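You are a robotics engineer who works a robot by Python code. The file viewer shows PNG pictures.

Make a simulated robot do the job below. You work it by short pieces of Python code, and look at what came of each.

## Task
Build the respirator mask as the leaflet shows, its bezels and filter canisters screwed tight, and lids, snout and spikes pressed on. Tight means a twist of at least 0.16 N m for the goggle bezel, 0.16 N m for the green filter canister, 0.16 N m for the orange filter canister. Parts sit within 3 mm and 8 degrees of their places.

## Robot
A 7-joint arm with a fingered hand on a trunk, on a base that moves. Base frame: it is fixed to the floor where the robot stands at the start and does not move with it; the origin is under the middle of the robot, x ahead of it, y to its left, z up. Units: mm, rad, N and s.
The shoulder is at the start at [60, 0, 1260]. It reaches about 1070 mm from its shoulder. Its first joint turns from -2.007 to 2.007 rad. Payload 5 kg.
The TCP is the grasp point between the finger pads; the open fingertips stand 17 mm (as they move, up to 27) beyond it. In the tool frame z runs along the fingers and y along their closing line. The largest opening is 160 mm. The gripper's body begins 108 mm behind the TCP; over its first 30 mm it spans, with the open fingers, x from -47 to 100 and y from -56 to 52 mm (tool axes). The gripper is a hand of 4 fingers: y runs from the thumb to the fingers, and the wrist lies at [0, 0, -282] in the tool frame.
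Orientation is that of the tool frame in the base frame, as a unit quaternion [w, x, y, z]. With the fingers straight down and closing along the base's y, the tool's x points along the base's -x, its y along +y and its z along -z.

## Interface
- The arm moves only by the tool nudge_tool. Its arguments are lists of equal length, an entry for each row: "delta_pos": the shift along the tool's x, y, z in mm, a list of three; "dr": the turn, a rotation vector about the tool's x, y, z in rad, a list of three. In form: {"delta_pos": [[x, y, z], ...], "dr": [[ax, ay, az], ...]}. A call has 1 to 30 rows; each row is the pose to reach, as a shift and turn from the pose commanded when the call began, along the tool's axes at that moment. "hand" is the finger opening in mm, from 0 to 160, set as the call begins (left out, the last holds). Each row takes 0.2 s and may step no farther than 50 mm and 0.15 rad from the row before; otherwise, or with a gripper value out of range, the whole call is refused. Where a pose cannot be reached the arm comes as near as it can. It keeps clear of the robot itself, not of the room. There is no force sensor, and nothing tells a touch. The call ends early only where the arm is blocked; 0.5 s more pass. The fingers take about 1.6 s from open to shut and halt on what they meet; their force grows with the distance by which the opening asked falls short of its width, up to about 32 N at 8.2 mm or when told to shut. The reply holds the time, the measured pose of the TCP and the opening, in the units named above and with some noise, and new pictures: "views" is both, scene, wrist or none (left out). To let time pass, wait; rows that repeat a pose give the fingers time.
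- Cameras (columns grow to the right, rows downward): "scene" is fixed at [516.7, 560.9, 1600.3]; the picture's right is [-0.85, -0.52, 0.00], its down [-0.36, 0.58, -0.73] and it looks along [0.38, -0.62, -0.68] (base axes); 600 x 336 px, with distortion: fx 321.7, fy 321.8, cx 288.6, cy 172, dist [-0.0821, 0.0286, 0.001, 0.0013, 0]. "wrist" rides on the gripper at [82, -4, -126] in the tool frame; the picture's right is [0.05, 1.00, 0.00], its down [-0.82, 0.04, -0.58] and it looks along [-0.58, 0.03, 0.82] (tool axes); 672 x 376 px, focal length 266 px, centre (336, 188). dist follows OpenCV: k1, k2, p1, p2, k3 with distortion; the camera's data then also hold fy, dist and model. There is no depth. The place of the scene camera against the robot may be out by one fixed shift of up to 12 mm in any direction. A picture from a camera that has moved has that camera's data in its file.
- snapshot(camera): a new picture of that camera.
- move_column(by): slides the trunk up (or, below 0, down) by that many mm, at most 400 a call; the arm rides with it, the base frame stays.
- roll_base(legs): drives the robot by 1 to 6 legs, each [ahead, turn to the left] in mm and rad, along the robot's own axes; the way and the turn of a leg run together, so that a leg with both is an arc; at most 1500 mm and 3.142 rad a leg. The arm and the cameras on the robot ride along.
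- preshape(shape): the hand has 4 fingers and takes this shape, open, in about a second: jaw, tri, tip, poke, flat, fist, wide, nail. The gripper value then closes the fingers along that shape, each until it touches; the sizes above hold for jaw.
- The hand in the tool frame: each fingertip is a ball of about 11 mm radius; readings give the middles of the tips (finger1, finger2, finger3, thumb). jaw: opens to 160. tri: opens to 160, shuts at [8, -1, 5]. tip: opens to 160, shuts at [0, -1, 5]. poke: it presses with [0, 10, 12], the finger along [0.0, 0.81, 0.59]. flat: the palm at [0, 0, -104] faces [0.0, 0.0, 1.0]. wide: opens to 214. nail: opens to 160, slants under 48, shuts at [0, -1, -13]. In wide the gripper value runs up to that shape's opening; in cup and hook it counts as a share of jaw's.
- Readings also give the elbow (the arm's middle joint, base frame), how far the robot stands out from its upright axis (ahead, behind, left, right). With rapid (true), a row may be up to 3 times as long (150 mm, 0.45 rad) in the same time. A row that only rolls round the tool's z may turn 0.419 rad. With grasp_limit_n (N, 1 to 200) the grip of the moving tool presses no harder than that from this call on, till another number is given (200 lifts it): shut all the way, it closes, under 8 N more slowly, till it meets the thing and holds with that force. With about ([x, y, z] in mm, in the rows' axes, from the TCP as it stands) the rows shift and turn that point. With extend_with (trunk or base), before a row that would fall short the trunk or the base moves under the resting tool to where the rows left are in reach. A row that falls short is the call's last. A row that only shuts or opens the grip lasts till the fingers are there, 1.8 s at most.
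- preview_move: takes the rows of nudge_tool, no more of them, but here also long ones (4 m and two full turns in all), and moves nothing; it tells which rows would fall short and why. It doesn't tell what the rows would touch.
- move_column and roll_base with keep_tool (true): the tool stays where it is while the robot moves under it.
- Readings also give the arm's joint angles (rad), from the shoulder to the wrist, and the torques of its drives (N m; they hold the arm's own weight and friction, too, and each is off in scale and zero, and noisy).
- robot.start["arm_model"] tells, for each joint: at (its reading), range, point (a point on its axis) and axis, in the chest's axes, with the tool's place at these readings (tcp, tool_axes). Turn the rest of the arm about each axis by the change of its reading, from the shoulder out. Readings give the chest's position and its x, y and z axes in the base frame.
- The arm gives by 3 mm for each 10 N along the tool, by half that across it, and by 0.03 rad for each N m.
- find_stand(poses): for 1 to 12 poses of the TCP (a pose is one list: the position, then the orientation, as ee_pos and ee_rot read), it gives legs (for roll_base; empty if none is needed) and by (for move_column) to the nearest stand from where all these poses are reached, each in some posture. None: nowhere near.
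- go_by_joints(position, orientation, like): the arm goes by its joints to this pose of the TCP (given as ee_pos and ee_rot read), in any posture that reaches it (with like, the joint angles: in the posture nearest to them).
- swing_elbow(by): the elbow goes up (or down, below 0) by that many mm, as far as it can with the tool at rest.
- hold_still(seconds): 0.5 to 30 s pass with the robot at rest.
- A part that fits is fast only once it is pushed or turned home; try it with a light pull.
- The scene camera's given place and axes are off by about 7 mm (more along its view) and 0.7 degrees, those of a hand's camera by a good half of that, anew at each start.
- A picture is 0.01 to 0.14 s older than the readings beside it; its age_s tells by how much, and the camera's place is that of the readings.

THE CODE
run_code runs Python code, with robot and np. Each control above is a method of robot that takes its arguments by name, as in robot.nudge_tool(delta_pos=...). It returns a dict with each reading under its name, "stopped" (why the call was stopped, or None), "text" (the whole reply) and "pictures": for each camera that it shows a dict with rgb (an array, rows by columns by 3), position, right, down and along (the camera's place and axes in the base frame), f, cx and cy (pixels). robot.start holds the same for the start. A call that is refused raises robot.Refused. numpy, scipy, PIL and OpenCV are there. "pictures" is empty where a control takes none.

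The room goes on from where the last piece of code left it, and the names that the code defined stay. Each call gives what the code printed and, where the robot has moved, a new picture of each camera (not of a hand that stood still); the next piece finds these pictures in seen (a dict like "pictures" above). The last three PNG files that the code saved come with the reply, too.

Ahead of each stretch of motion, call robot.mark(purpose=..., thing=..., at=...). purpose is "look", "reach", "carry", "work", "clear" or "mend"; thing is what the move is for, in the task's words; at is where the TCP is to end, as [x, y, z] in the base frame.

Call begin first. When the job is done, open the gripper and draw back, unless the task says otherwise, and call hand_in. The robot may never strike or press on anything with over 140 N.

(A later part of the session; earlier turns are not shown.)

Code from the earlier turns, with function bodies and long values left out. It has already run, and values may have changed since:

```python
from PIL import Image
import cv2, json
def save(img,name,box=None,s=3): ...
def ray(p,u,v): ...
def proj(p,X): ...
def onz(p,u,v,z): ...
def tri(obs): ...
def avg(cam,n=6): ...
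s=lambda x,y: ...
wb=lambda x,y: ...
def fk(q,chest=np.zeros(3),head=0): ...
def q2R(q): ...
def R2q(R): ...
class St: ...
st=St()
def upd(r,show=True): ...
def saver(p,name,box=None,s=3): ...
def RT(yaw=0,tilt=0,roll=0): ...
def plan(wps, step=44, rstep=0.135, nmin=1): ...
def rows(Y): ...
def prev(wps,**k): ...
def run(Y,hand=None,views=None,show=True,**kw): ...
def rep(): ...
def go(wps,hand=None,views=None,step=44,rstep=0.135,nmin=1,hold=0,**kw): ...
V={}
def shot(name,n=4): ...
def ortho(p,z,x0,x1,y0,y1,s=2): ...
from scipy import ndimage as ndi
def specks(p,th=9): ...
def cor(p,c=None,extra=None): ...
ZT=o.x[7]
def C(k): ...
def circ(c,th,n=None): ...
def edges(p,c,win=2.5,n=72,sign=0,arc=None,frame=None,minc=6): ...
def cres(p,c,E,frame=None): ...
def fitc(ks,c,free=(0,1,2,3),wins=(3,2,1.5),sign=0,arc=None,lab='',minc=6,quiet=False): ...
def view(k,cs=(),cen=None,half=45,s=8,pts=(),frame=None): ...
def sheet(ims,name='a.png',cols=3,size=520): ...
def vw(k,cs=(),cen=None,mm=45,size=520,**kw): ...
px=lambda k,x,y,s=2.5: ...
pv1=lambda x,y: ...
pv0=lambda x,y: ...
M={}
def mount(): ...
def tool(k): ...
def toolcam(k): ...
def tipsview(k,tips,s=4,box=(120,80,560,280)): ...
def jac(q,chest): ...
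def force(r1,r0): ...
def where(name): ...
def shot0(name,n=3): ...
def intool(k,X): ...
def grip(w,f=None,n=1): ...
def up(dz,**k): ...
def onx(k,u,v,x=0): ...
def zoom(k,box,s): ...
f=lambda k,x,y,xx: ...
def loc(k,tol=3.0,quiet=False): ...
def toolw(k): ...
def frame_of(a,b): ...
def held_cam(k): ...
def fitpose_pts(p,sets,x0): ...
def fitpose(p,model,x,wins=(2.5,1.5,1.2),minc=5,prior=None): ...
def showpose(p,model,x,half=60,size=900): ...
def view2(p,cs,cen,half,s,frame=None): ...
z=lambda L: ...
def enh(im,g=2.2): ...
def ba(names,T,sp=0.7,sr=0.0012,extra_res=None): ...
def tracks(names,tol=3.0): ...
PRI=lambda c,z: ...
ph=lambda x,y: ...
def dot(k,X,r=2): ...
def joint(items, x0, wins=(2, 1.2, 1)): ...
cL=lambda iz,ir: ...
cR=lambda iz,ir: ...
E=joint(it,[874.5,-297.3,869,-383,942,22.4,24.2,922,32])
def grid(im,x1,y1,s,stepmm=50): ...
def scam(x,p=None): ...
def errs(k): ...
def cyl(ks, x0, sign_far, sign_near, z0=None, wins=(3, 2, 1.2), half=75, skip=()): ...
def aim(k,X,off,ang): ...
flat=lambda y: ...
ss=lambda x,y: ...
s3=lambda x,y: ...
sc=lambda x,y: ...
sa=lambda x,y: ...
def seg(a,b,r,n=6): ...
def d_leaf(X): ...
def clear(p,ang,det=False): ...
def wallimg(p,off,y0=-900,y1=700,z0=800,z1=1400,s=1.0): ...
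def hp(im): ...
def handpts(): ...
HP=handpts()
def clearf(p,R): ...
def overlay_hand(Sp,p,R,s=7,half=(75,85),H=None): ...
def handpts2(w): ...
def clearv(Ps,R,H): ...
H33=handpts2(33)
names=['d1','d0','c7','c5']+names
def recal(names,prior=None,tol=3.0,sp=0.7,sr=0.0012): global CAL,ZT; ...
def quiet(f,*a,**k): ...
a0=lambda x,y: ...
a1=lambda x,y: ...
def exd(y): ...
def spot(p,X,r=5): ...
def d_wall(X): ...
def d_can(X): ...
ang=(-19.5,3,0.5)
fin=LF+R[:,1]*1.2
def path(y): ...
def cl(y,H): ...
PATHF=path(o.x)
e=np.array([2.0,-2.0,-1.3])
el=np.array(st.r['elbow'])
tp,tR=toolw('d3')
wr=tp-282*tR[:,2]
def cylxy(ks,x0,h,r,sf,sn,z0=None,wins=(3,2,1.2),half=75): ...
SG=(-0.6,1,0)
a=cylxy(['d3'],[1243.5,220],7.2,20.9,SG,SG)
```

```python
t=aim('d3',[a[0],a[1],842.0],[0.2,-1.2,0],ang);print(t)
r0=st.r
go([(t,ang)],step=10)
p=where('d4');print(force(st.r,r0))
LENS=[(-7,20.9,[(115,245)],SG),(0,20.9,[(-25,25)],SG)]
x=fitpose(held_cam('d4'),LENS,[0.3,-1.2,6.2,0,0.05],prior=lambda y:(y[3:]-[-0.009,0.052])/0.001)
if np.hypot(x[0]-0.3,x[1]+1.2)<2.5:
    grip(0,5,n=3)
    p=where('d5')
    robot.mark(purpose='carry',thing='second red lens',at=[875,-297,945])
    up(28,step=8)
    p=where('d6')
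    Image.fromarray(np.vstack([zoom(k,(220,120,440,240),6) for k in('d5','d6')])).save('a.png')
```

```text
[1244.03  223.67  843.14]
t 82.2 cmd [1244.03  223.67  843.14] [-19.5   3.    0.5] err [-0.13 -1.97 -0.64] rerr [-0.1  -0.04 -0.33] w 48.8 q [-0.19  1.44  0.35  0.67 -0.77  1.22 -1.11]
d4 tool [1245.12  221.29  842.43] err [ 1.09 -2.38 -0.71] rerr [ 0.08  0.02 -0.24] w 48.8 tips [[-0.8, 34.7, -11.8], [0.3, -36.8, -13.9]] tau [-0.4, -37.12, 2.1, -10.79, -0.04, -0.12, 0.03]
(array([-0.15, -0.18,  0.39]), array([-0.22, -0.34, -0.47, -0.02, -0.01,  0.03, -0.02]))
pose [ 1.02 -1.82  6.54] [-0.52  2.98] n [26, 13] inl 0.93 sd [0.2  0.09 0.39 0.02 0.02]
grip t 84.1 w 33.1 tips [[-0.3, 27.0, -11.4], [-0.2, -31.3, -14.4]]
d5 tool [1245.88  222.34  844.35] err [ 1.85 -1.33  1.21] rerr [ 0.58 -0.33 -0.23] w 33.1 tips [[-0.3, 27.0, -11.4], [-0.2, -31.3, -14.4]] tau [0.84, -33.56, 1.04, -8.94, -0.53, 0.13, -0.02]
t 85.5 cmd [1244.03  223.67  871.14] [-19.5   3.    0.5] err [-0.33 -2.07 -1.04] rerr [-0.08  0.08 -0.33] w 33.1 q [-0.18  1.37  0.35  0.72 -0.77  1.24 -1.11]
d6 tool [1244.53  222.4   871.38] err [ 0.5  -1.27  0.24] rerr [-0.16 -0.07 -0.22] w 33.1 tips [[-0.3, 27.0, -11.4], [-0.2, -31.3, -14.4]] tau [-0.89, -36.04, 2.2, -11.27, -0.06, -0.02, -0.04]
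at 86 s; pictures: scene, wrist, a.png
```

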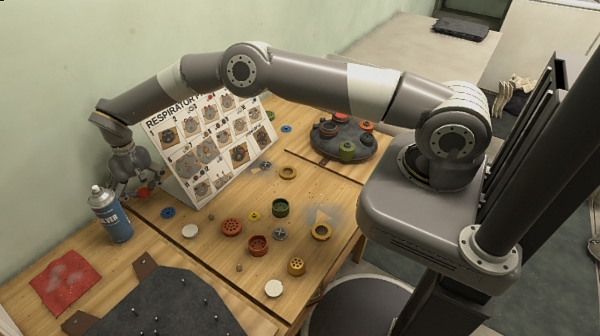

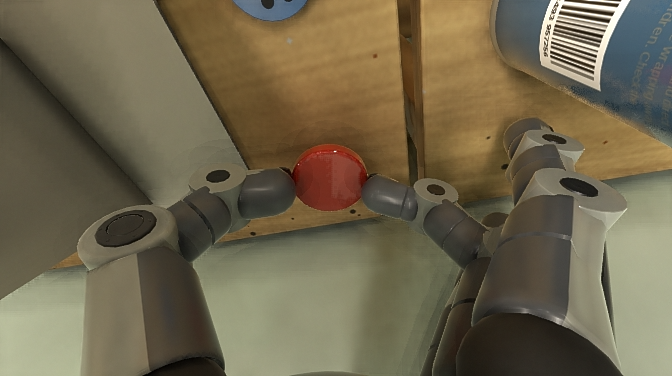

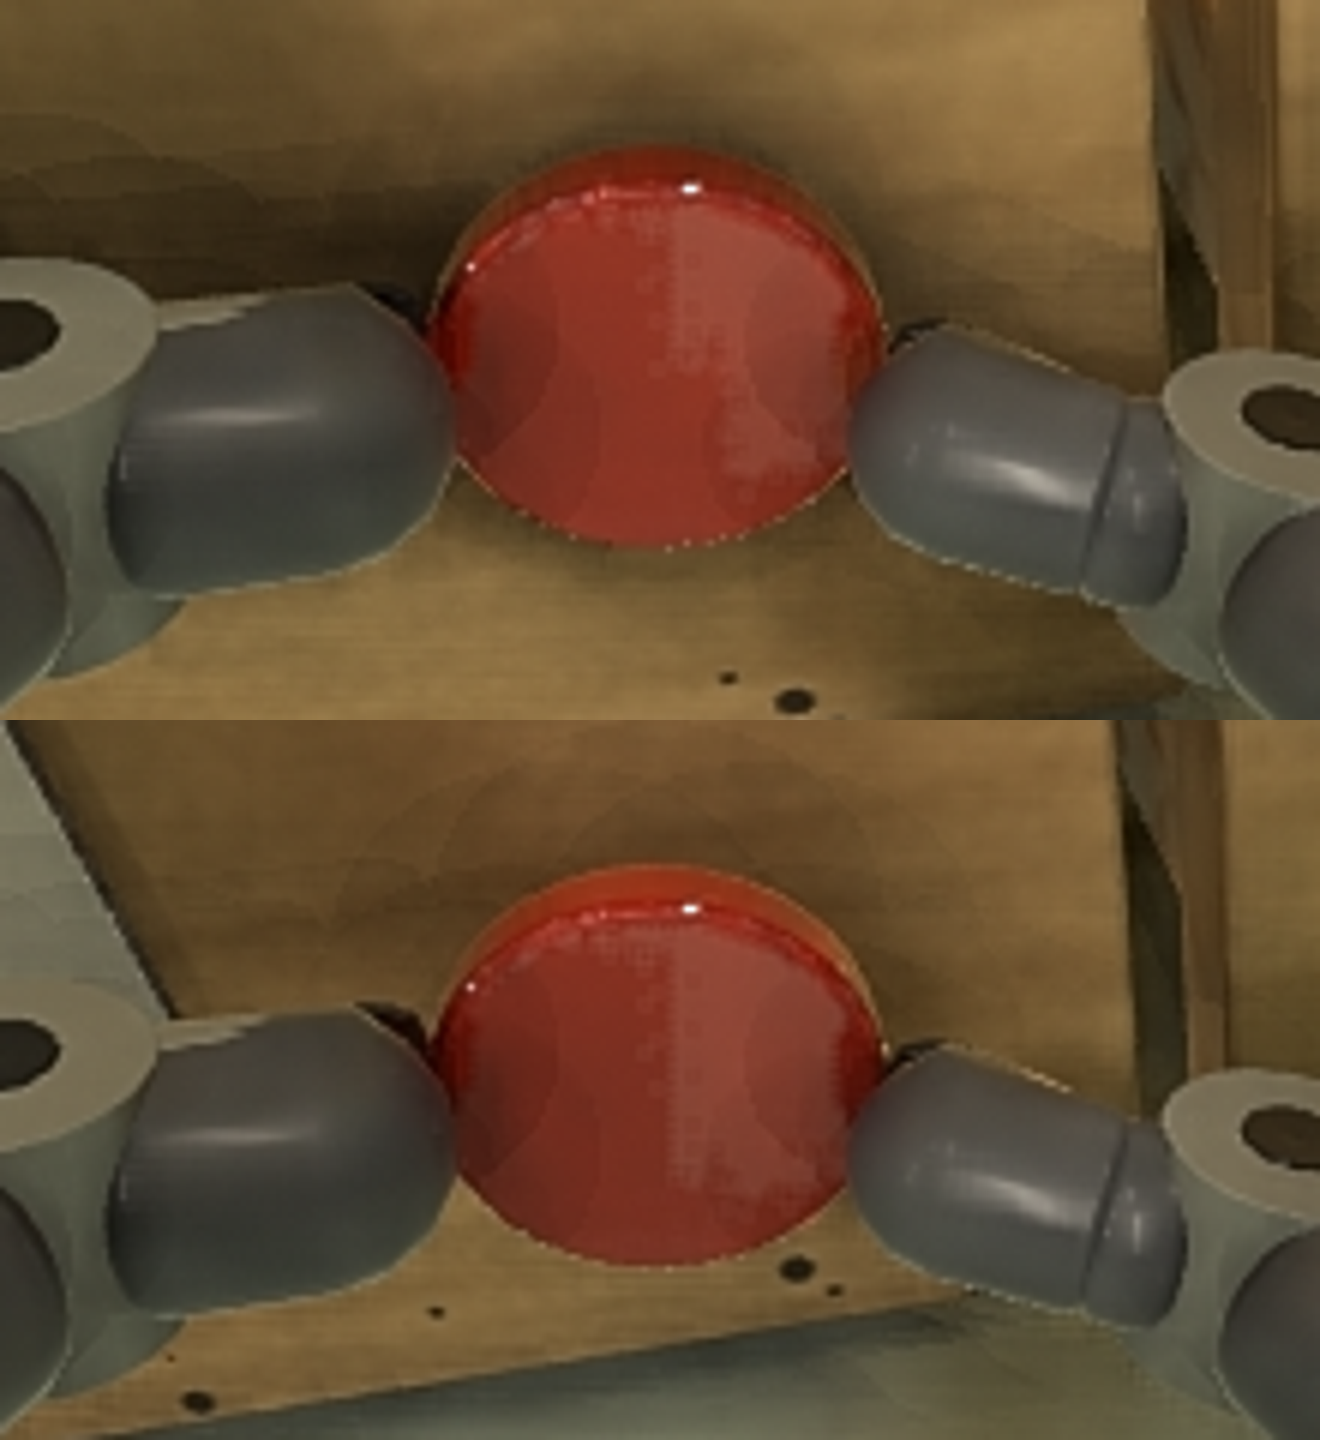

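```python
e=np.array([1.0,-2.0,-1.0])
ang2=(-3.5,4,0.5)
w1=[(p_-e,ang) for p_ in PATHF[1:7][::-1]]
w2=[((1185,278,1082),(-18,3,.5)),((1080,235,1075),(-15,3,.5)),((975,20,1030),(-9,3,.5)),((890,-240,985),(-4,4,.5)),((874.5,-296,966),ang2)]
Y1=plan(w1,step=22)
sv=(st.cp.copy(),st.ang.copy());st.cp,st.ang=Y1[-1,:3].copy(),Y1[-1,3:].copy();Y2=plan(w2,step=42);st.cp,st.ang=sv
Y=np.vstack([Y1,Y2]);print(len(Y1),len(Y2),np.array([clearv(y[None,:3]+e,RT(*y[3:]),H33)[0] for y in Y]).round(0))
dp,dr=rows(Y[np.linspace(0,len(Y)-1,min(30,len(Y))).round().astype(int)]);tx=robot.preview_move(delta_pos=dp,dr=dr)['text'];print(tx)
if 'every row' in tx:
    run(Y)
    p=where('d7');loc('d7');print(errs('d7')[0])
    x=fitpose(held_cam('d7'),LENS,[1,-1,5.5,0,0.07],prior=lambda y:np.r_[(y[3:]-[-0.009,0.07])/0.02,(y[2]-5.5)/1.5])
    sheet([showpose(held_cam('d7'),LENS,x,55,800),enh(vw('d7',[M['eyeR'],M['eyeL']],cen=(M['eyeR'][:3]+M['eyeL'][:3])/2,mm=80,size=800),1.5)],cols=2,size=800)
```

```text
11 19 [  9.   9.   9.   8.   8.   8.  11.  14.  19.  26.  29.  33.  40.  34.  38.  64.  91. 118. 109. 111. 119. 129. 138. 147. 155. 163. 169. 175. 178.
 178.]
every row is in reach
fingertips at the last pose, as now bent (base frame): [[850.0, -196.0, 963.0], [874.0, -270.0, 977.0], [910.0, -190.0, 971.0], [870.0, -328.0, 980.0]]
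t 92.0 cmd [ 874.5 -296.   966. ] [-3.5  4.   0.5] err [-2.2 -2.4  1.4] rerr [-0.14  0.35  0.04] w 33.3 q [ 1.11  0.58  0.46  2.11 -0.59  0.57 -2.  ]
d7 tool [ 874.52 -297.21  965.57] err [ 0.02 -1.21 -0.43] rerr [-0.12  0.32 -0.08] w 33.3 tips [[0.3, 26.4, -12.8], [-0.4, -31.1, -13.4]] tau [-0.67, -21.06, 2.11, -6.8, -0.06, -0.06, 0.02]
loc d7 22 [0.06 0.05 0.1 ] [-0.93 -0.34 -0.2 ] med 0.21
[-1.01 -1.25 -0.71]
pose [ 2.14 -1.87  4.69] [-0.56  1.86] n [31, 13] inl 0.91 sd [0.35 0.07 0.68 0.32 0.76]
at 92 s; pictures: scene, wrist, a.png
```

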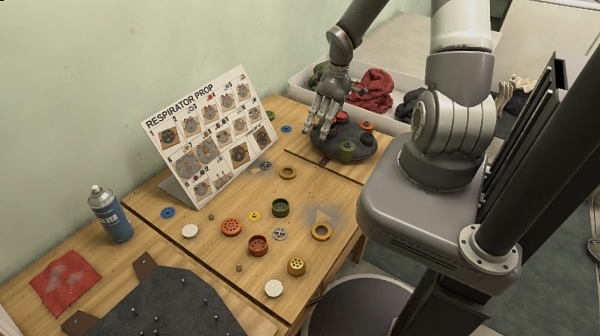

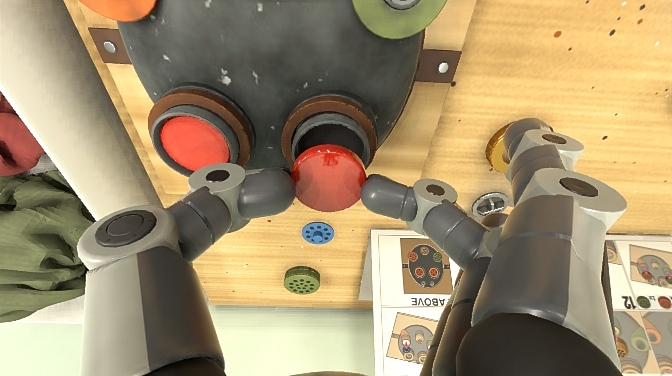

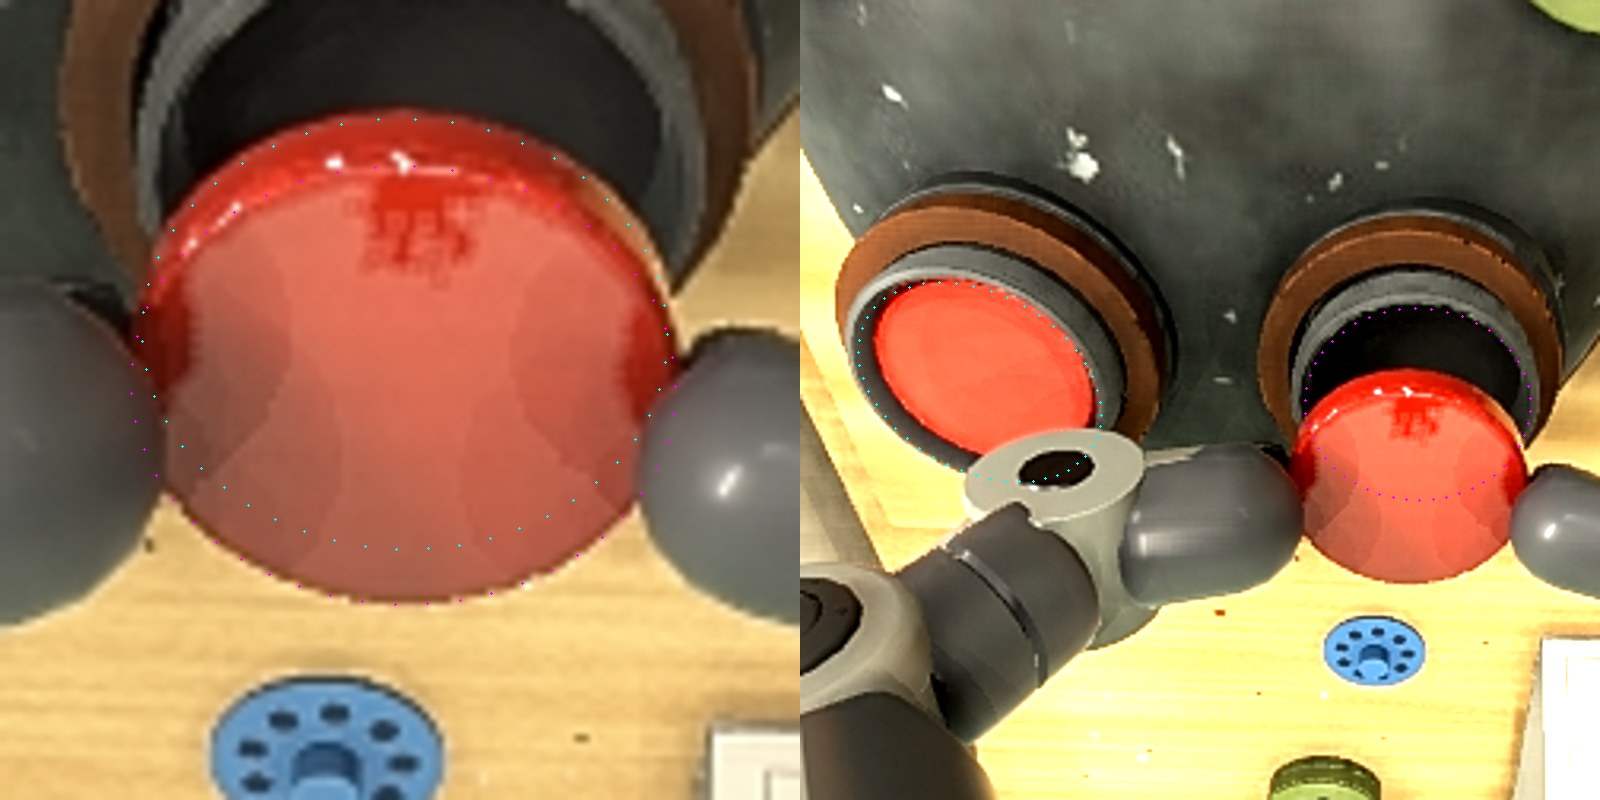

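```python
def refit_eyes():
    global E
    for k in('h3','b3'): loc(k,quiet=True)
    E=joint(it_eyes,E)
    dL=tri([dot(k,[*E[:2],931]) for k in('c5','h4','h2','h1','v2','v1')]);dR=tri([dot(k,[*E[2:4],931.5]) for k in('h4','h3','v1')]);print(dL,dR)
    M['eyeL']=np.r_[(E[:2]+dL[0][:2])/2,E[4],E[5]];M['eyeR']=np.r_[(E[2:4]+dR[0][:2])/2,E[4],E[5]];print(M['eyeL'],M['eyeR'])
it_eyes=[('h1',cL(4,5),[(100,280)],1),('v2',cL(4,5),[(90,280)],1),('v1',cL(4,5),[(90,270)],1),('h1',cL(4,6),[(15,85)],1),
('h1',cL(7,8),[(130,240)],-1),('v2',cL(7,8),[(110,220)],-1),('v1',cL(7,8),[(130,230)],-1),
('h1',cR(4,5),[(110,200)],1),('v2',cR(4,5),[(60,250)],1),('v1',cR(4,5),[(90,270)],1),('h1',cR(4,6),[(275,305)],1),('v2',cR(4,6),[(280,360)],1),
('h1',cR(7,8),[(110,210)],-1),('v2',cR(7,8),[(90,200)],-1),('v1',cR(7,8),[(130,230)],-1),
('h4',cL(4,5),[(100,280)],1),('h4',cR(4,5),[(90,260)],1),('c5',cL(4,5),[(110,280)],1),('c5',cR(4,5),[(120,240)],1)]
refit_eyes()
m2=fitc(['d7'],M['eyeL'],free=(0,1),arc=[(110,250)],sign=1,lab='rim',wins=(2,1.2,1))
ang2=(-3.5,3.5,0.5)
t=aim('d7',[*(M['eyeL'][:2]*0.6+m2[:2]*0.4),943.1],[1.2,-1.85,-1.5],ang2);print(t)
r0=st.r
go([(t,ang2)],step=8)
p=where('d8');print(force(st.r,r0))
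robot.mark(purpose='clear',thing='second red lens',at=[880,-290,985])
grip(48)
p=where('d9');loc('d9')
sheet([enh(vw(k,[M['eyeL'],np.r_[M['eyeL'][:2],938,20.8]],mm=45,size=800),1.3) for k in('d8','d9')],cols=2,size=800)
```

```text
[ 873.63 -298.34  867.95 -384.03  943.31   22.65   23.78  921.61   32.05] inl 0.8 [33, 38, 36, 14, 21, 22, 20, 18, 37, 36, 6, 16, 20, 22, 20, 33, 33, 34, 23]
(array([ 874.17, -298.27,  930.98]), [0.1, 0.1, 0.2, 0.2, 0.1, 0.5]) (array([ 867.87, -383.64,  932.37]), [0.2, 0.2, 0.3])
[ 873.9  -298.31  943.31   22.65] [ 867.91 -383.84  943.31   22.65]
rim [ 873.94 -298.76  943.31   22.65] n [28] inl 0.79 med 0.12
[ 873.76 -295.33  945.26]
t 93.4 cmd [ 873.76 -295.33  945.26] [-3.5  3.5  0.5] err [-1.46 -1.17 -0.56] rerr [0.18 0.18 0.05] w 33.3 q [ 1.09  0.63  0.43  2.1  -0.6   0.53 -1.96]
d8 tool [ 874.39 -296.95  945.73] err [ 0.64 -1.63  0.47] rerr [ 0.24  0.16 -0.11] w 33.3 tips [[0.3, 26.4, -12.8], [-0.4, -31.1, -13.4]] tau [-0.03, -21.76, 2.7, -6.83, 0.1, 0.0, -0.03]
(array([-0.16,  0.7 ,  2.24]), array([ 0.64, -0.7 ,  0.59, -0.03,  0.16,  0.06, -0.05]))
grip t 94.7 w 48.1 tips [[0.4, 34.1, -12.0], [-0.3, -37.2, -13.6]]
d9 tool [ 874.29 -296.89  945.83] err [ 0.53 -1.57  0.57] rerr [ 0.25  0.16 -0.14] w 48.1 tips [[0.4, 34.1, -12.0], [-0.3, -37.2, -13.6]] tau [-0.47, -21.89, 2.45, -6.6, -0.01, -0.02, 0.02]
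loc d9 21 [-0.    0.03  0.08] [-1.05  0.29 -0.96] med 0.35
at 95 s; pictures: scene, wrist, a.png
```

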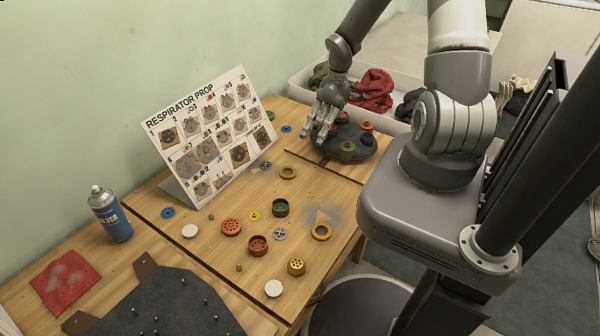

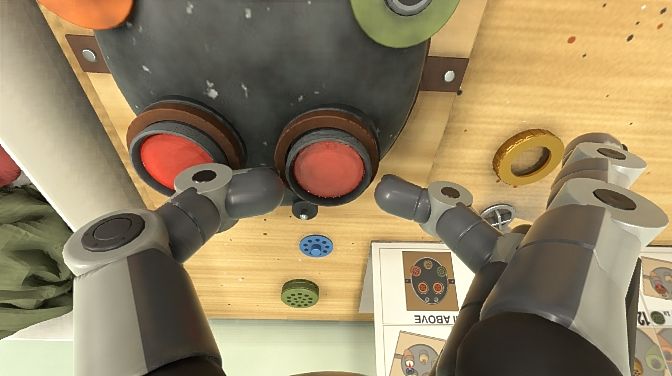

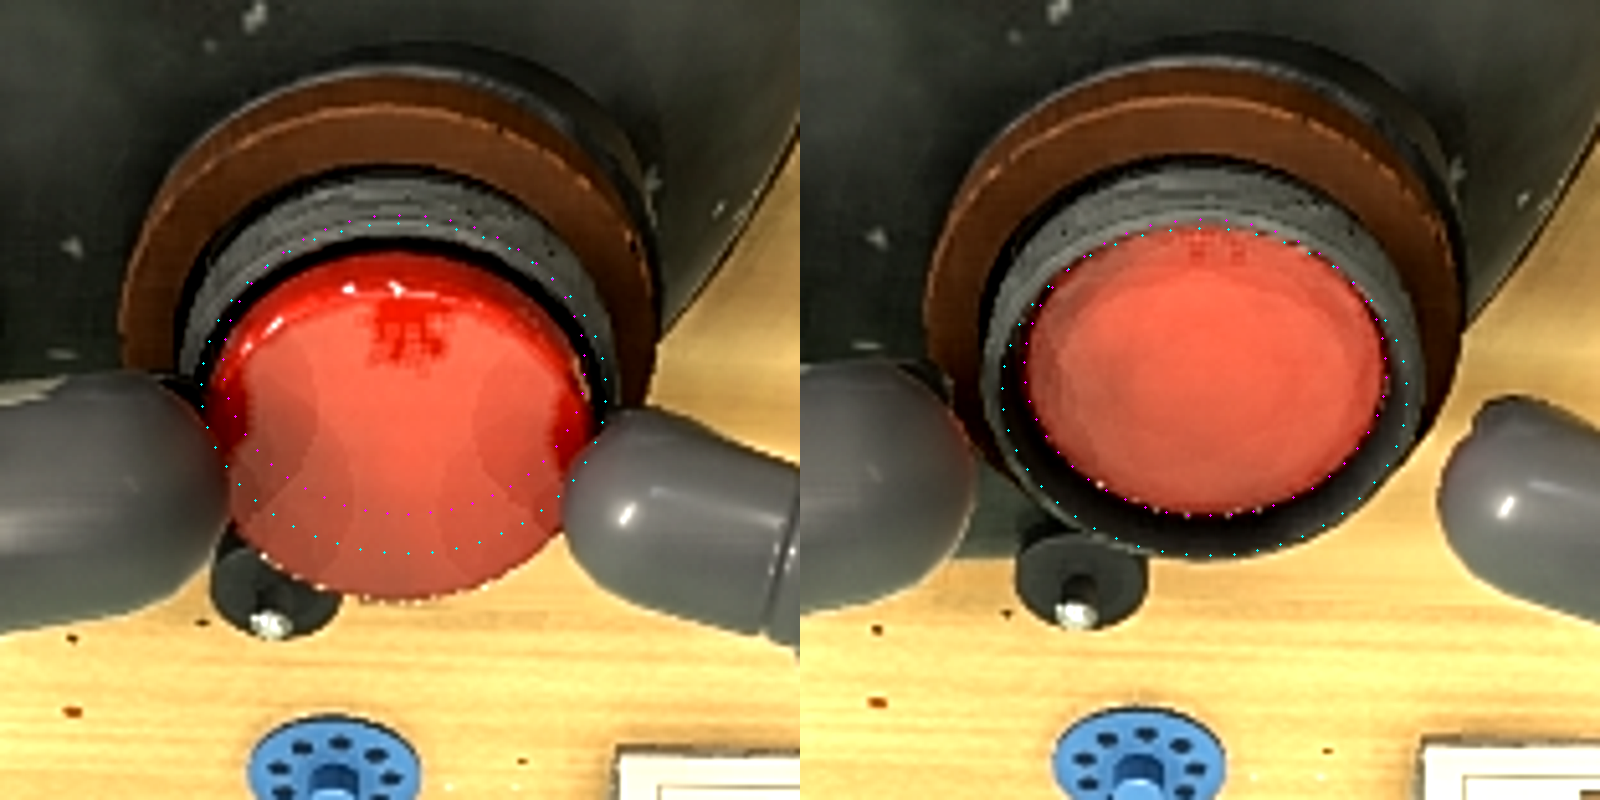

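```python
for k in('n1','n3','c2','c4'): loc(k,quiet=True)
GB=np.array([1005.5,-99,848])
ims=[vw(k,cen=GB,mm=30) for k in('v3','c1','c2')]+[vw(k,cen=[818,111,848],mm=30) for k in('v1','a1')]
ims.append(cv2.resize(zoom('n1',(15,275,125,376),5)[::-1,::-1],(520,520)))
sheet(ims)
Image.fromarray(np.hstack([ortho(C(k),856,980,1035,-127,-72,9) for k in('v3','c1','v2')])).save('b.png')
```

```text
at 95 s; pictures: a.png, b.png
```

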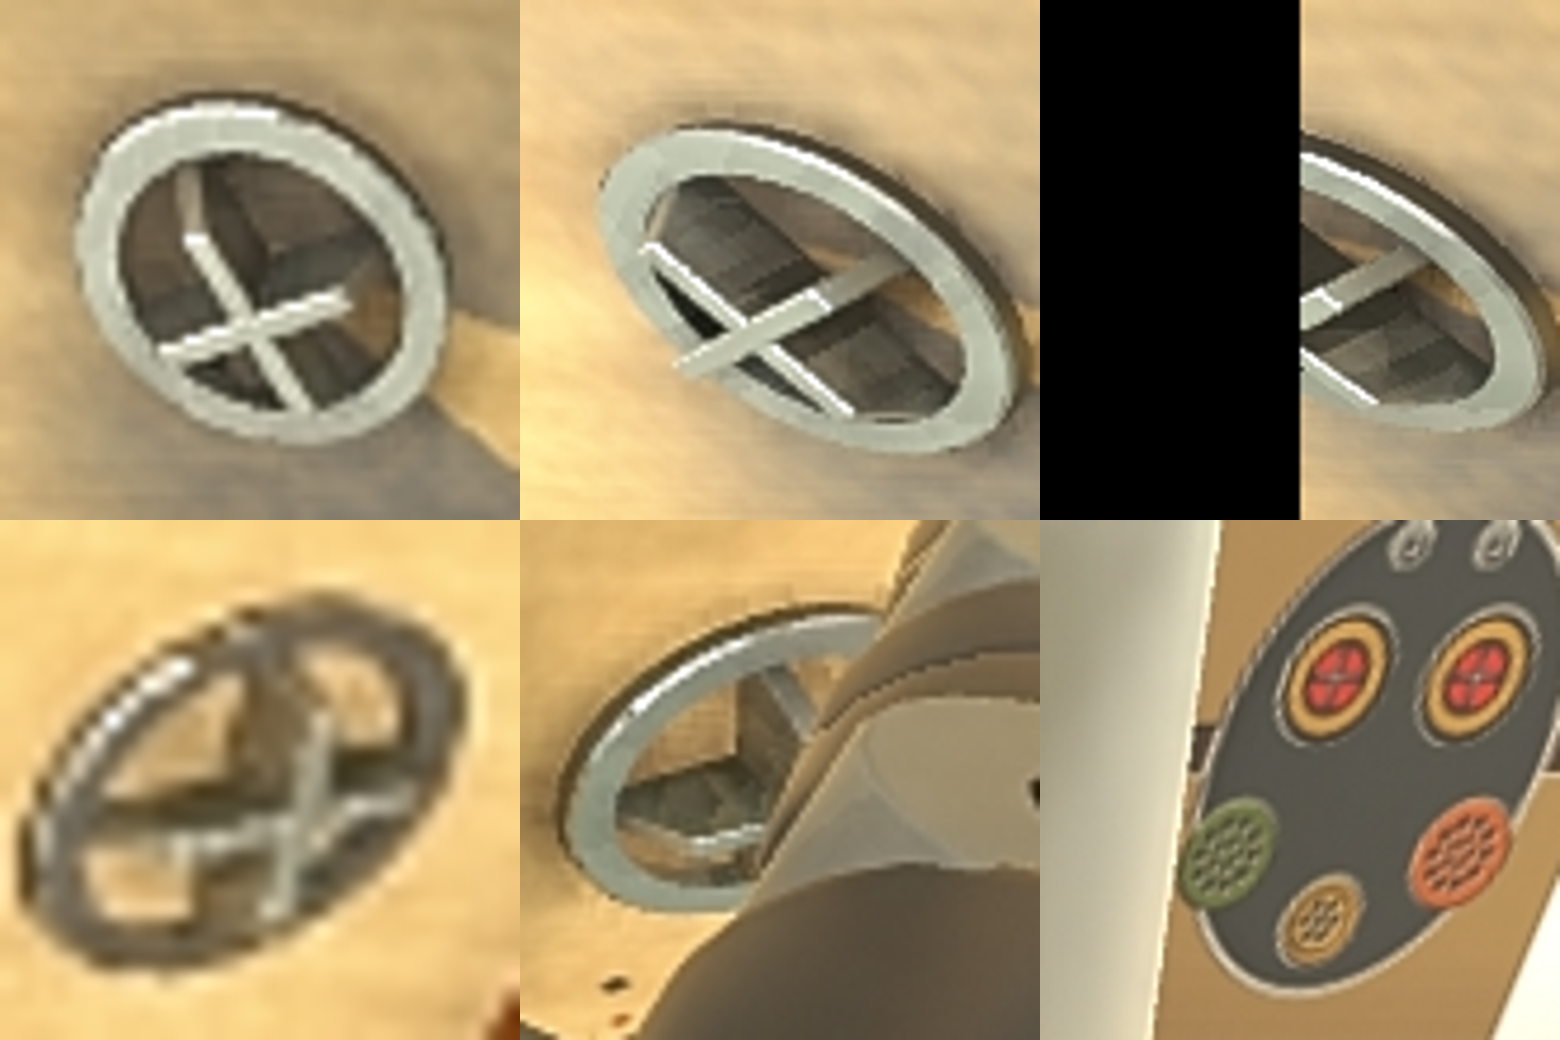

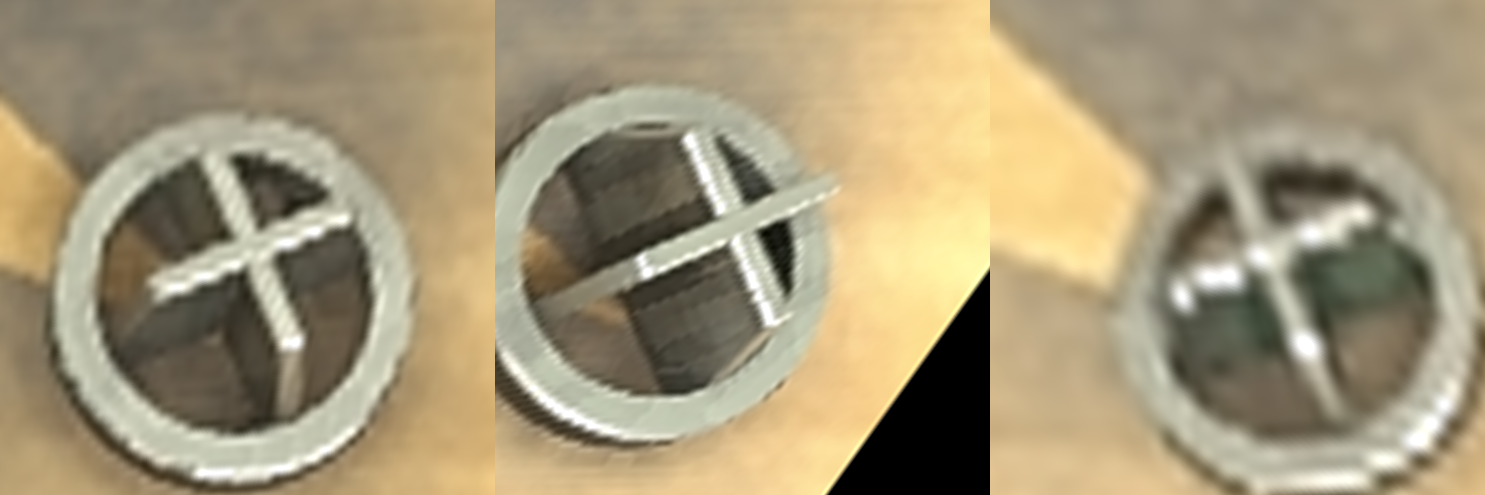

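```python
OBS={'bezelA':(722,48,32,853.5),'bezelB':(926,-107,32,853.5),'grilleA':(818,111,21,846),'grilleA_f':(818,111,15,855),'grilleB':(1005.5,-99,21,855),'canG':(860,41,27,872),'canO':(842,182,27,872),'valve':(916,96,17,844),'valve_k':(916,96,7,855),'lidO':(944,168,30,857),'lidG':(1170,-355,30,857),'padA':(1037,240,23,853),'padB':(741,259,23,853),'spikeA':(1018,172,8,866),'spikeB':(848,260,8,866),'snout':(725,181,25,873),'blueL':(1144,224,22,844),'blueL_k':(1144,224,7,854),'blueR':(1062,-320,22,854),
'neckL':(873.9,-298.3,24.5,943.3),'neckR':(868,-383.9,24.5,943.3),'ringL':(873.9,-298.3,32,932),'ringR':(868,-383.9,32,932),'studG':(789,-260,25,912),'studG_k':(789,-260,10,921),'studO':(778,-410,25,912),'studO_k':(778,-410,10,921),'nose':(746,-332,19,933),'pinL':(938,-320,10,912),'pinR':(934,-370,10,912)}
def hand_model(shape,w,creep=True):
    H={}
    for nm,sx in(('f1',30),('f3',-30)):
        H[nm]=seg((sx,123,-12),(sx,107,-37),10.5)+seg((sx,107,-37),(sx,78,-70),12)+seg((sx,78,-70),(sx,35,-112),13)
        if creep and shape=='nail': H[nm]+=seg((sx,110,-3),(sx,98,-30),10.5)
    if shape=='nail':
        d=(48-w)/2
        H['f2']=seg((0,34-d,-11),(0,57-d,-24),10.5)+seg((0,57-d,-24),(0,66-.7*d,-58),12)+seg((0,66-.7*d,-58),(0,35,-112),13)
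        H['th']=seg((0,-36+d,-14),(0,-59+d,-23),12.5)+seg((0,-59+d,-23),(0,-74+.7*d,-63),16)+seg((0,-74+.7*d,-63),(0,-38,-115),17)
    else:
        d=(60-w)/2
        H['f2']=seg((0,41-d,6),(0,56.4-d,-17),10.5)+seg((0,56.4-d,-17),(0,64-.7*d,-55),12)+seg((0,64-.7*d,-55),(0,35,-112),13)
        H['th']=seg((0,-42+d,4.4),(0,-49+d,-21),12.5)+seg((0,-49+d,-21),(0,-66+.7*d,-60),16)+seg((0,-66+.7*d,-60),(0,-38,-115),17)
    for k in('palm','cam','wrist'): H[k]=HP[k]
    return {k:np.array(v) for k,v in H.items()}
def clr(p,ang,H,skip=(),det=False):
    R=RT(*ang);out={}
    for k,h in H.items():
        X=np.array(p)+h[:,:3]@R.T
        for n,(cx,cy,r,zt) in OBS.items():
            if n.split('_')[0] in skip or n in skip: continue
            out[k+'-'+n]=(np.hypot(np.maximum(np.hypot(X[:,0]-cx,X[:,1]-cy)-r,0),np.maximum(X[:,2]-zt,0))-h[:,3]).min()
        for n,f in(('leaf',d_leaf),('can',d_can),('wall',d_wall)): out[k+'-'+n]=(f(X)-h[:,3]).min()
        # neighbour's board and the mask's board
        out[k+'-board2']=(np.linalg.norm(np.maximum(np.c_[X[:,0]-1098,300-X[:,1]-0.06*(X[:,0]-1098)*1,X[:,2]-853],0),axis=1)-h[:,3]).min()
        out[k+'-board']=(np.linalg.norm(np.maximum(np.c_[X[:,0]-1000,X[:,1]+182+0.06*(X[:,0]-680),X[:,2]-853],0),axis=1)-h[:,3]).min()
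    if det: return {k:round(float(v),1) for k,v in out.items() if v<det}
    k=min(out,key=out.get);return round(float(out[k]),1),k
def scan(p,H,skip,yaws=range(-180,115,10),tilt=0,roll=0):
    print(' '.join('%d:%.0f'%(y,clr(p,(y,tilt,roll),H,skip)[0]) for y in yaws))
HN48=hand_model('nail',48)
scan([1005.5,-99,842],HN48,('grilleB',));scan([818,111,842],HN48,('grilleA',));scan([868,-383.9,944.5],HN48,('neckR','ringR'))
robot.mark(purpose='reach',thing='first goggle grille',at=[1005,-98,842])
ang=(23,0,0)
go([((880,-290,980),(-2,2,0)),((965,-170,945),(14,0,0)),((1005.5,-96.5,880),ang)],grasp_limit_n=200)
p=where('e1');names=['e1','d9','d7']+names;loc('e1')
```

```text
-180:-10 -170:-10 -160:-12 -150:-13 -140:-12 -130:-13 -120:-12 -110:-12 -100:-11 -90:-14 -80:-12 -70:-12 -60:-12 -50:-13 -40:-12 -30:-14 -20:-12 -10:-1 0:18 10:32 20:23 30:15 40:8 50:2 60:-3 70:-8 80:-10 90:-9 100:-8 110:-10
-180:-16 -170:-10 -160:-11 -150:-12 -140:-12 -130:-10 -120:-9 -110:-10 -100:2 -90:-10 -80:-10 -70:-10 -60:-10 -50:-10 -40:-10 -30:-12 -20:-12 -10:-12 0:-11 10:-10 20:-16 30:-16 40:-16 50:-12 60:-10 70:-10 80:-10 90:-8 100:-10 110:-10
-180:8 -170:9 -160:13 -150:19 -140:27 -130:34 -120:40 -110:44 -100:41 -90:40 -80:34 -70:27 -60:26 -50:21 -40:10 -30:-0 -20:-5 -10:-2 0:0 10:-5 20:-2 30:8 40:8 50:4 60:6 70:9 80:4 90:5 100:17 110:22
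t 96.8 cmd [1005.5  -96.5  880. ] [23.  0.  0.] err [-1.3 -2.8 -0.3] rerr [ 0.09  0.14 -0.4 ] w 48.2 q [ 0.54  0.85  0.41  1.92 -0.81  0.59 -1.78]
e1 tool [1005.67  -98.41  879.68] err [ 0.17 -1.91 -0.32] rerr [ 0.21  0.19 -0.43] w 48.2 tips [[0.4, 34.1, -12.0], [0.0, -36.6, -13.2]] tau [-0.07, -25.72, 3.6, -5.73, 0.07, 0.01, -0.01]
loc e1 11 [-0.02 -0.    0.06] [-0.74 -0.1  -0.49] med 0.23
at 97 s; pictures: scene, wrist
```

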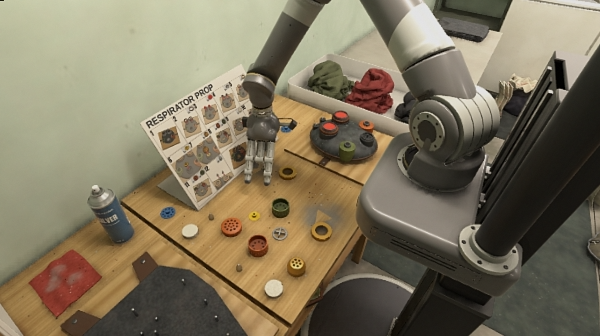

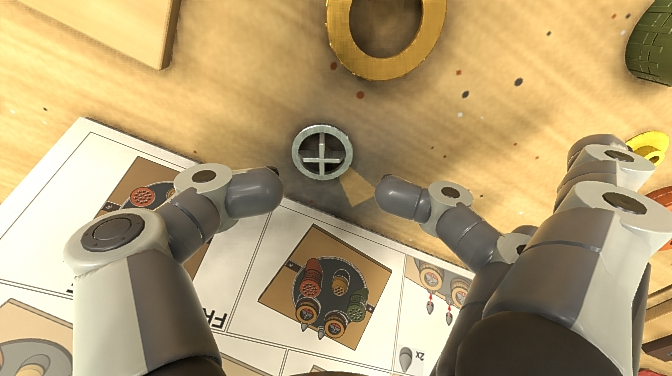

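```python
names=[k for k in names if k!='d1'];recal(names,lambda c,z:np.array([(c[3]-2.2)/1.0,(z-840.8)/0.7]))
def away(k,X):
    d=np.array(X[:2])-C(k)['position'][:2];return np.degrees(np.arctan2(d[1],d[0]))
def grille_items(ks,X):
    it=[]
    for k in ks:
        a=away(k,X)
        it+=[(k,lambda x:np.array([x[0],x[1],ZT+x[2],x[3]]),[(a+100,a+260)],1),(k,lambda x:np.array([x[0],x[1],ZT+x[2],x[4]]),[(a-90,a-30),(a+30,a+90)],0),(k,lambda x:np.array([x[0],x[1],ZT+x[2],x[3]]),[(a-90,a-40),(a+40,a+90)],1)]
    return it
X=onz(C('e1'),322.5,151,844.5);print(X)
g=joint(grille_items(['e1','v3','c1'],X),[X[0],X[1],3.5,15.5,20.7],wins=(2.5,1.5,1.2))
def cross_fit(p,c,z,a0):
    # brightness along the top of the fins
    im=ndi.gaussian_filter(p['rgb'].astype(np.float32).mean(2),0.4);rr=np.r_[np.linspace(-10,-2,9),np.linspace(2,10,9)]
    def sc(y):
        S=0
        for b in(y[2],y[2]+90):
            d=np.array([np.cos(np.radians(b)),np.sin(np.radians(b)),0]);n=np.array([-d[1],d[0],0])
            for off,wt in((0,1),(-.6,.5),(.6,.5),(2.4,-1),(-2.4,-1)):
                uv=proj(p,np.array([c[0],c[1],y[0]])+np.outer(rr,d)+n*off);S+=wt*np.minimum(ndi.map_coordinates(im,uv[:,::-1].T,order=1),200).mean()
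        return -S
    best=min(((sc([zz,0,a]),zz,a) for zz in np.arange(z-2,z+2.1,0.25) for a in np.arange(a0-15,a0+15,0.5)))
    return best
print(cross_fit(C('e1'),g,855,23))
def fins(c,z,a,L=11.5): return [np.array([c[0]+L*np.cos(np.radians(a+b)),c[1]+L*np.sin(np.radians(a+b)),z]) for b in(0,90,180,270)]
_,zz,aa=cross_fit(C('e1'),g,855,23)
sheet([vw(k,[[g[0],g[1],ZT+g[2],g[3]],[g[0],g[1],ZT+g[2],g[4]]],mm=28,pts=fins(g,zz,aa)) for k in('e1','v3','c1')])
```

```text
rot deg [-0.4  -0.07 -0.15] shift [ 2.06  0.08 -1.46] f -0.0002 z 840.67 sd [0.04 0.04 0.05 0.82 0.91 0.87 0.13 0.65] med res 0.23 tracks 83
{'e1': 12, 'd9': 24, 'd7': 28, 'd0': 10, 'c7': 22, 'c5': 27, 'c1': 16, 'b1': 20, 'a1': 26, 'h4': 20, 'h2': 9, 'h1': 19, 'n64': 16, 'n18': 10, 'g7': 16, 'g5': 10, 'g4': 18, 'g2': 9, 'g1': 11, 'v4': 20, 'v3': 23, 'v2': 37, 'v1': 35, 'v0': 7}
[1009.83 -103.45  844.5 ]
[1012.34 -102.95    4.08   16.36   20.74] inl 0.8 [32, 25, 20, 11, 19, 14, 32, 25, 17]
(np.float32(-421.3585), np.float64(853.0), np.float64(24.0))
at 97 s; pictures: a.png
```

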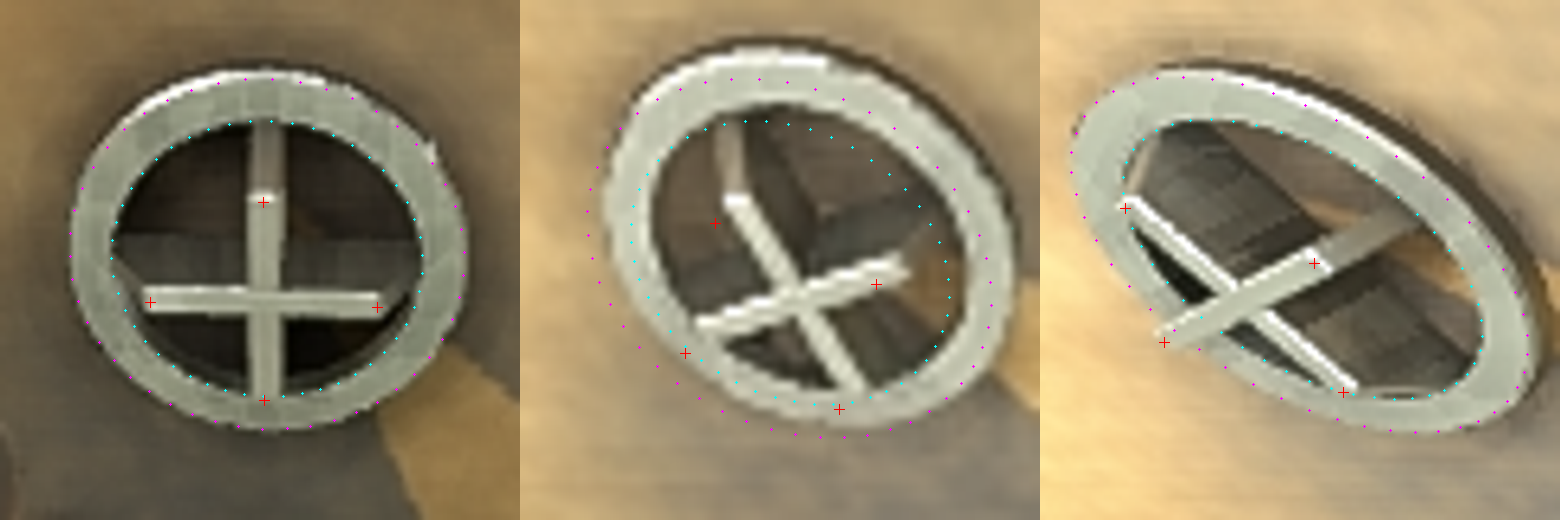

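```python
g=joint(grille_items(['e1','c1'],g),[1012,-103,3.8,16,21],wins=(2,1.5,1.2))
_,zz,aa=cross_fit(C('e1'),g,853,23);print(zz,aa)
GR=[(0,g[3],[(100,260)],1),(0,g[4],[(-55,-20),(20,55)],1),(0,g[4],[(110,250)],-1)]
ang=(23,0,0);t=aim('e1',[g[0],g[1],841.7],[0.3,-1.4,0],ang);print(t,clr(t,ang,HN48,('grilleB',)))
r0=st.r
go([((t[0],t[1],862),ang),(t,ang)],step=12)
p=where('e2');print(force(st.r,r0))
x=fitpose(held_cam('e2'),GR,[0.3,-1.4,2.8,0,0],prior=flat)
if np.hypot(x[0]-0.3,x[1]+1.4)<2.5:
    grip(0,5,n=3)
    p=where('e3')
    robot.mark(purpose='carry',thing='first goggle grille',at=[874,-297,945])
    up(28,step=8)
    p=where('e4')
    x=fitpose(held_cam('e4'),GR,[0.3,-1.4,2.3,0,0],prior=lambda y:y[3:]/0.03)
    Image.fromarray(np.vstack([zoom(k,(220,120,440,240),6) for k in('e3','e4')])).save('a.png')
```

```text
[1012.36 -102.96    4.09   16.37   20.75] inl 0.93 [32, 25, 20, 31, 24, 16]
852.25 25.0
[1011.95  -99.79  842.45] (15.1, 'th-leaf')
t 98.2 cmd [1011.95  -99.79  842.45] [23.  0.  0.] err [-0.75 -1.61  0.25] rerr [ 0.09  0.14 -0.4 ] w 48.2 q [ 0.51  0.93  0.37  1.87 -0.83  0.55 -1.75]
e2 tool [1011.47 -100.59  843.54] err [-0.48 -0.8   1.09] rerr [ 0.29  0.18 -0.39] w 48.2 tips [[0.4, 34.1, -12.0], [0.0, -36.6, -13.2]] tau [-0.9, -26.17, 3.01, -5.32, -0.08, -0.02, 0.04]
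(array([ 0.06, -0.38, -0.15]), array([-0.83, -0.45, -0.59,  0.41, -0.15, -0.03,  0.05]))
pose [ 2.08 -1.29 -0.86] [-0.  0.] n [40, 18, 2] inl 0.87 sd [0.17 0.05 0.28 0.02 0.02]
grip t 100.3 w 22.7 tips [[-0.6, 18.6, -12.4], [0.0, -26.1, -13.7]]
e3 tool [1009.94 -101.    844.47] err [-2.01 -1.21  2.01] rerr [ 0.44  0.16 -0.27] w 22.7 tips [[-0.6, 18.6, -12.4], [0.0, -26.1, -13.7]] tau [0.17, -23.75, 1.85, -5.63, -0.31, -0.02, 0.01]
t 101.8 cmd [1011.95  -99.79  870.45] [23.  0.  0.] err [-2.45 -2.51  0.25] rerr [ 0.22  0.05 -0.4 ] w 0.0 q [ 0.54  0.87  0.41  1.9  -0.81  0.59 -1.79]
e4 tool [1011.38 -100.73  870.3 ] err [-0.57 -0.94 -0.15] rerr [ 0.22  0.11 -0.46] w 0.0 tips [[-0.1, 8.2, -10.8], [-0.1, -13.8, -14.3]] tau [-0.79, -25.43, 3.23, -6.42, -0.03, 0.13, -0.02]
pose [-3.35 -1.11 12.17] [ 0.05 -0.02] n [15, 2, 8] inl 0.63 sd [0.45 0.11 0.77 0.5  0.49]
at 102 s; pictures: scene, wrist, a.png
```

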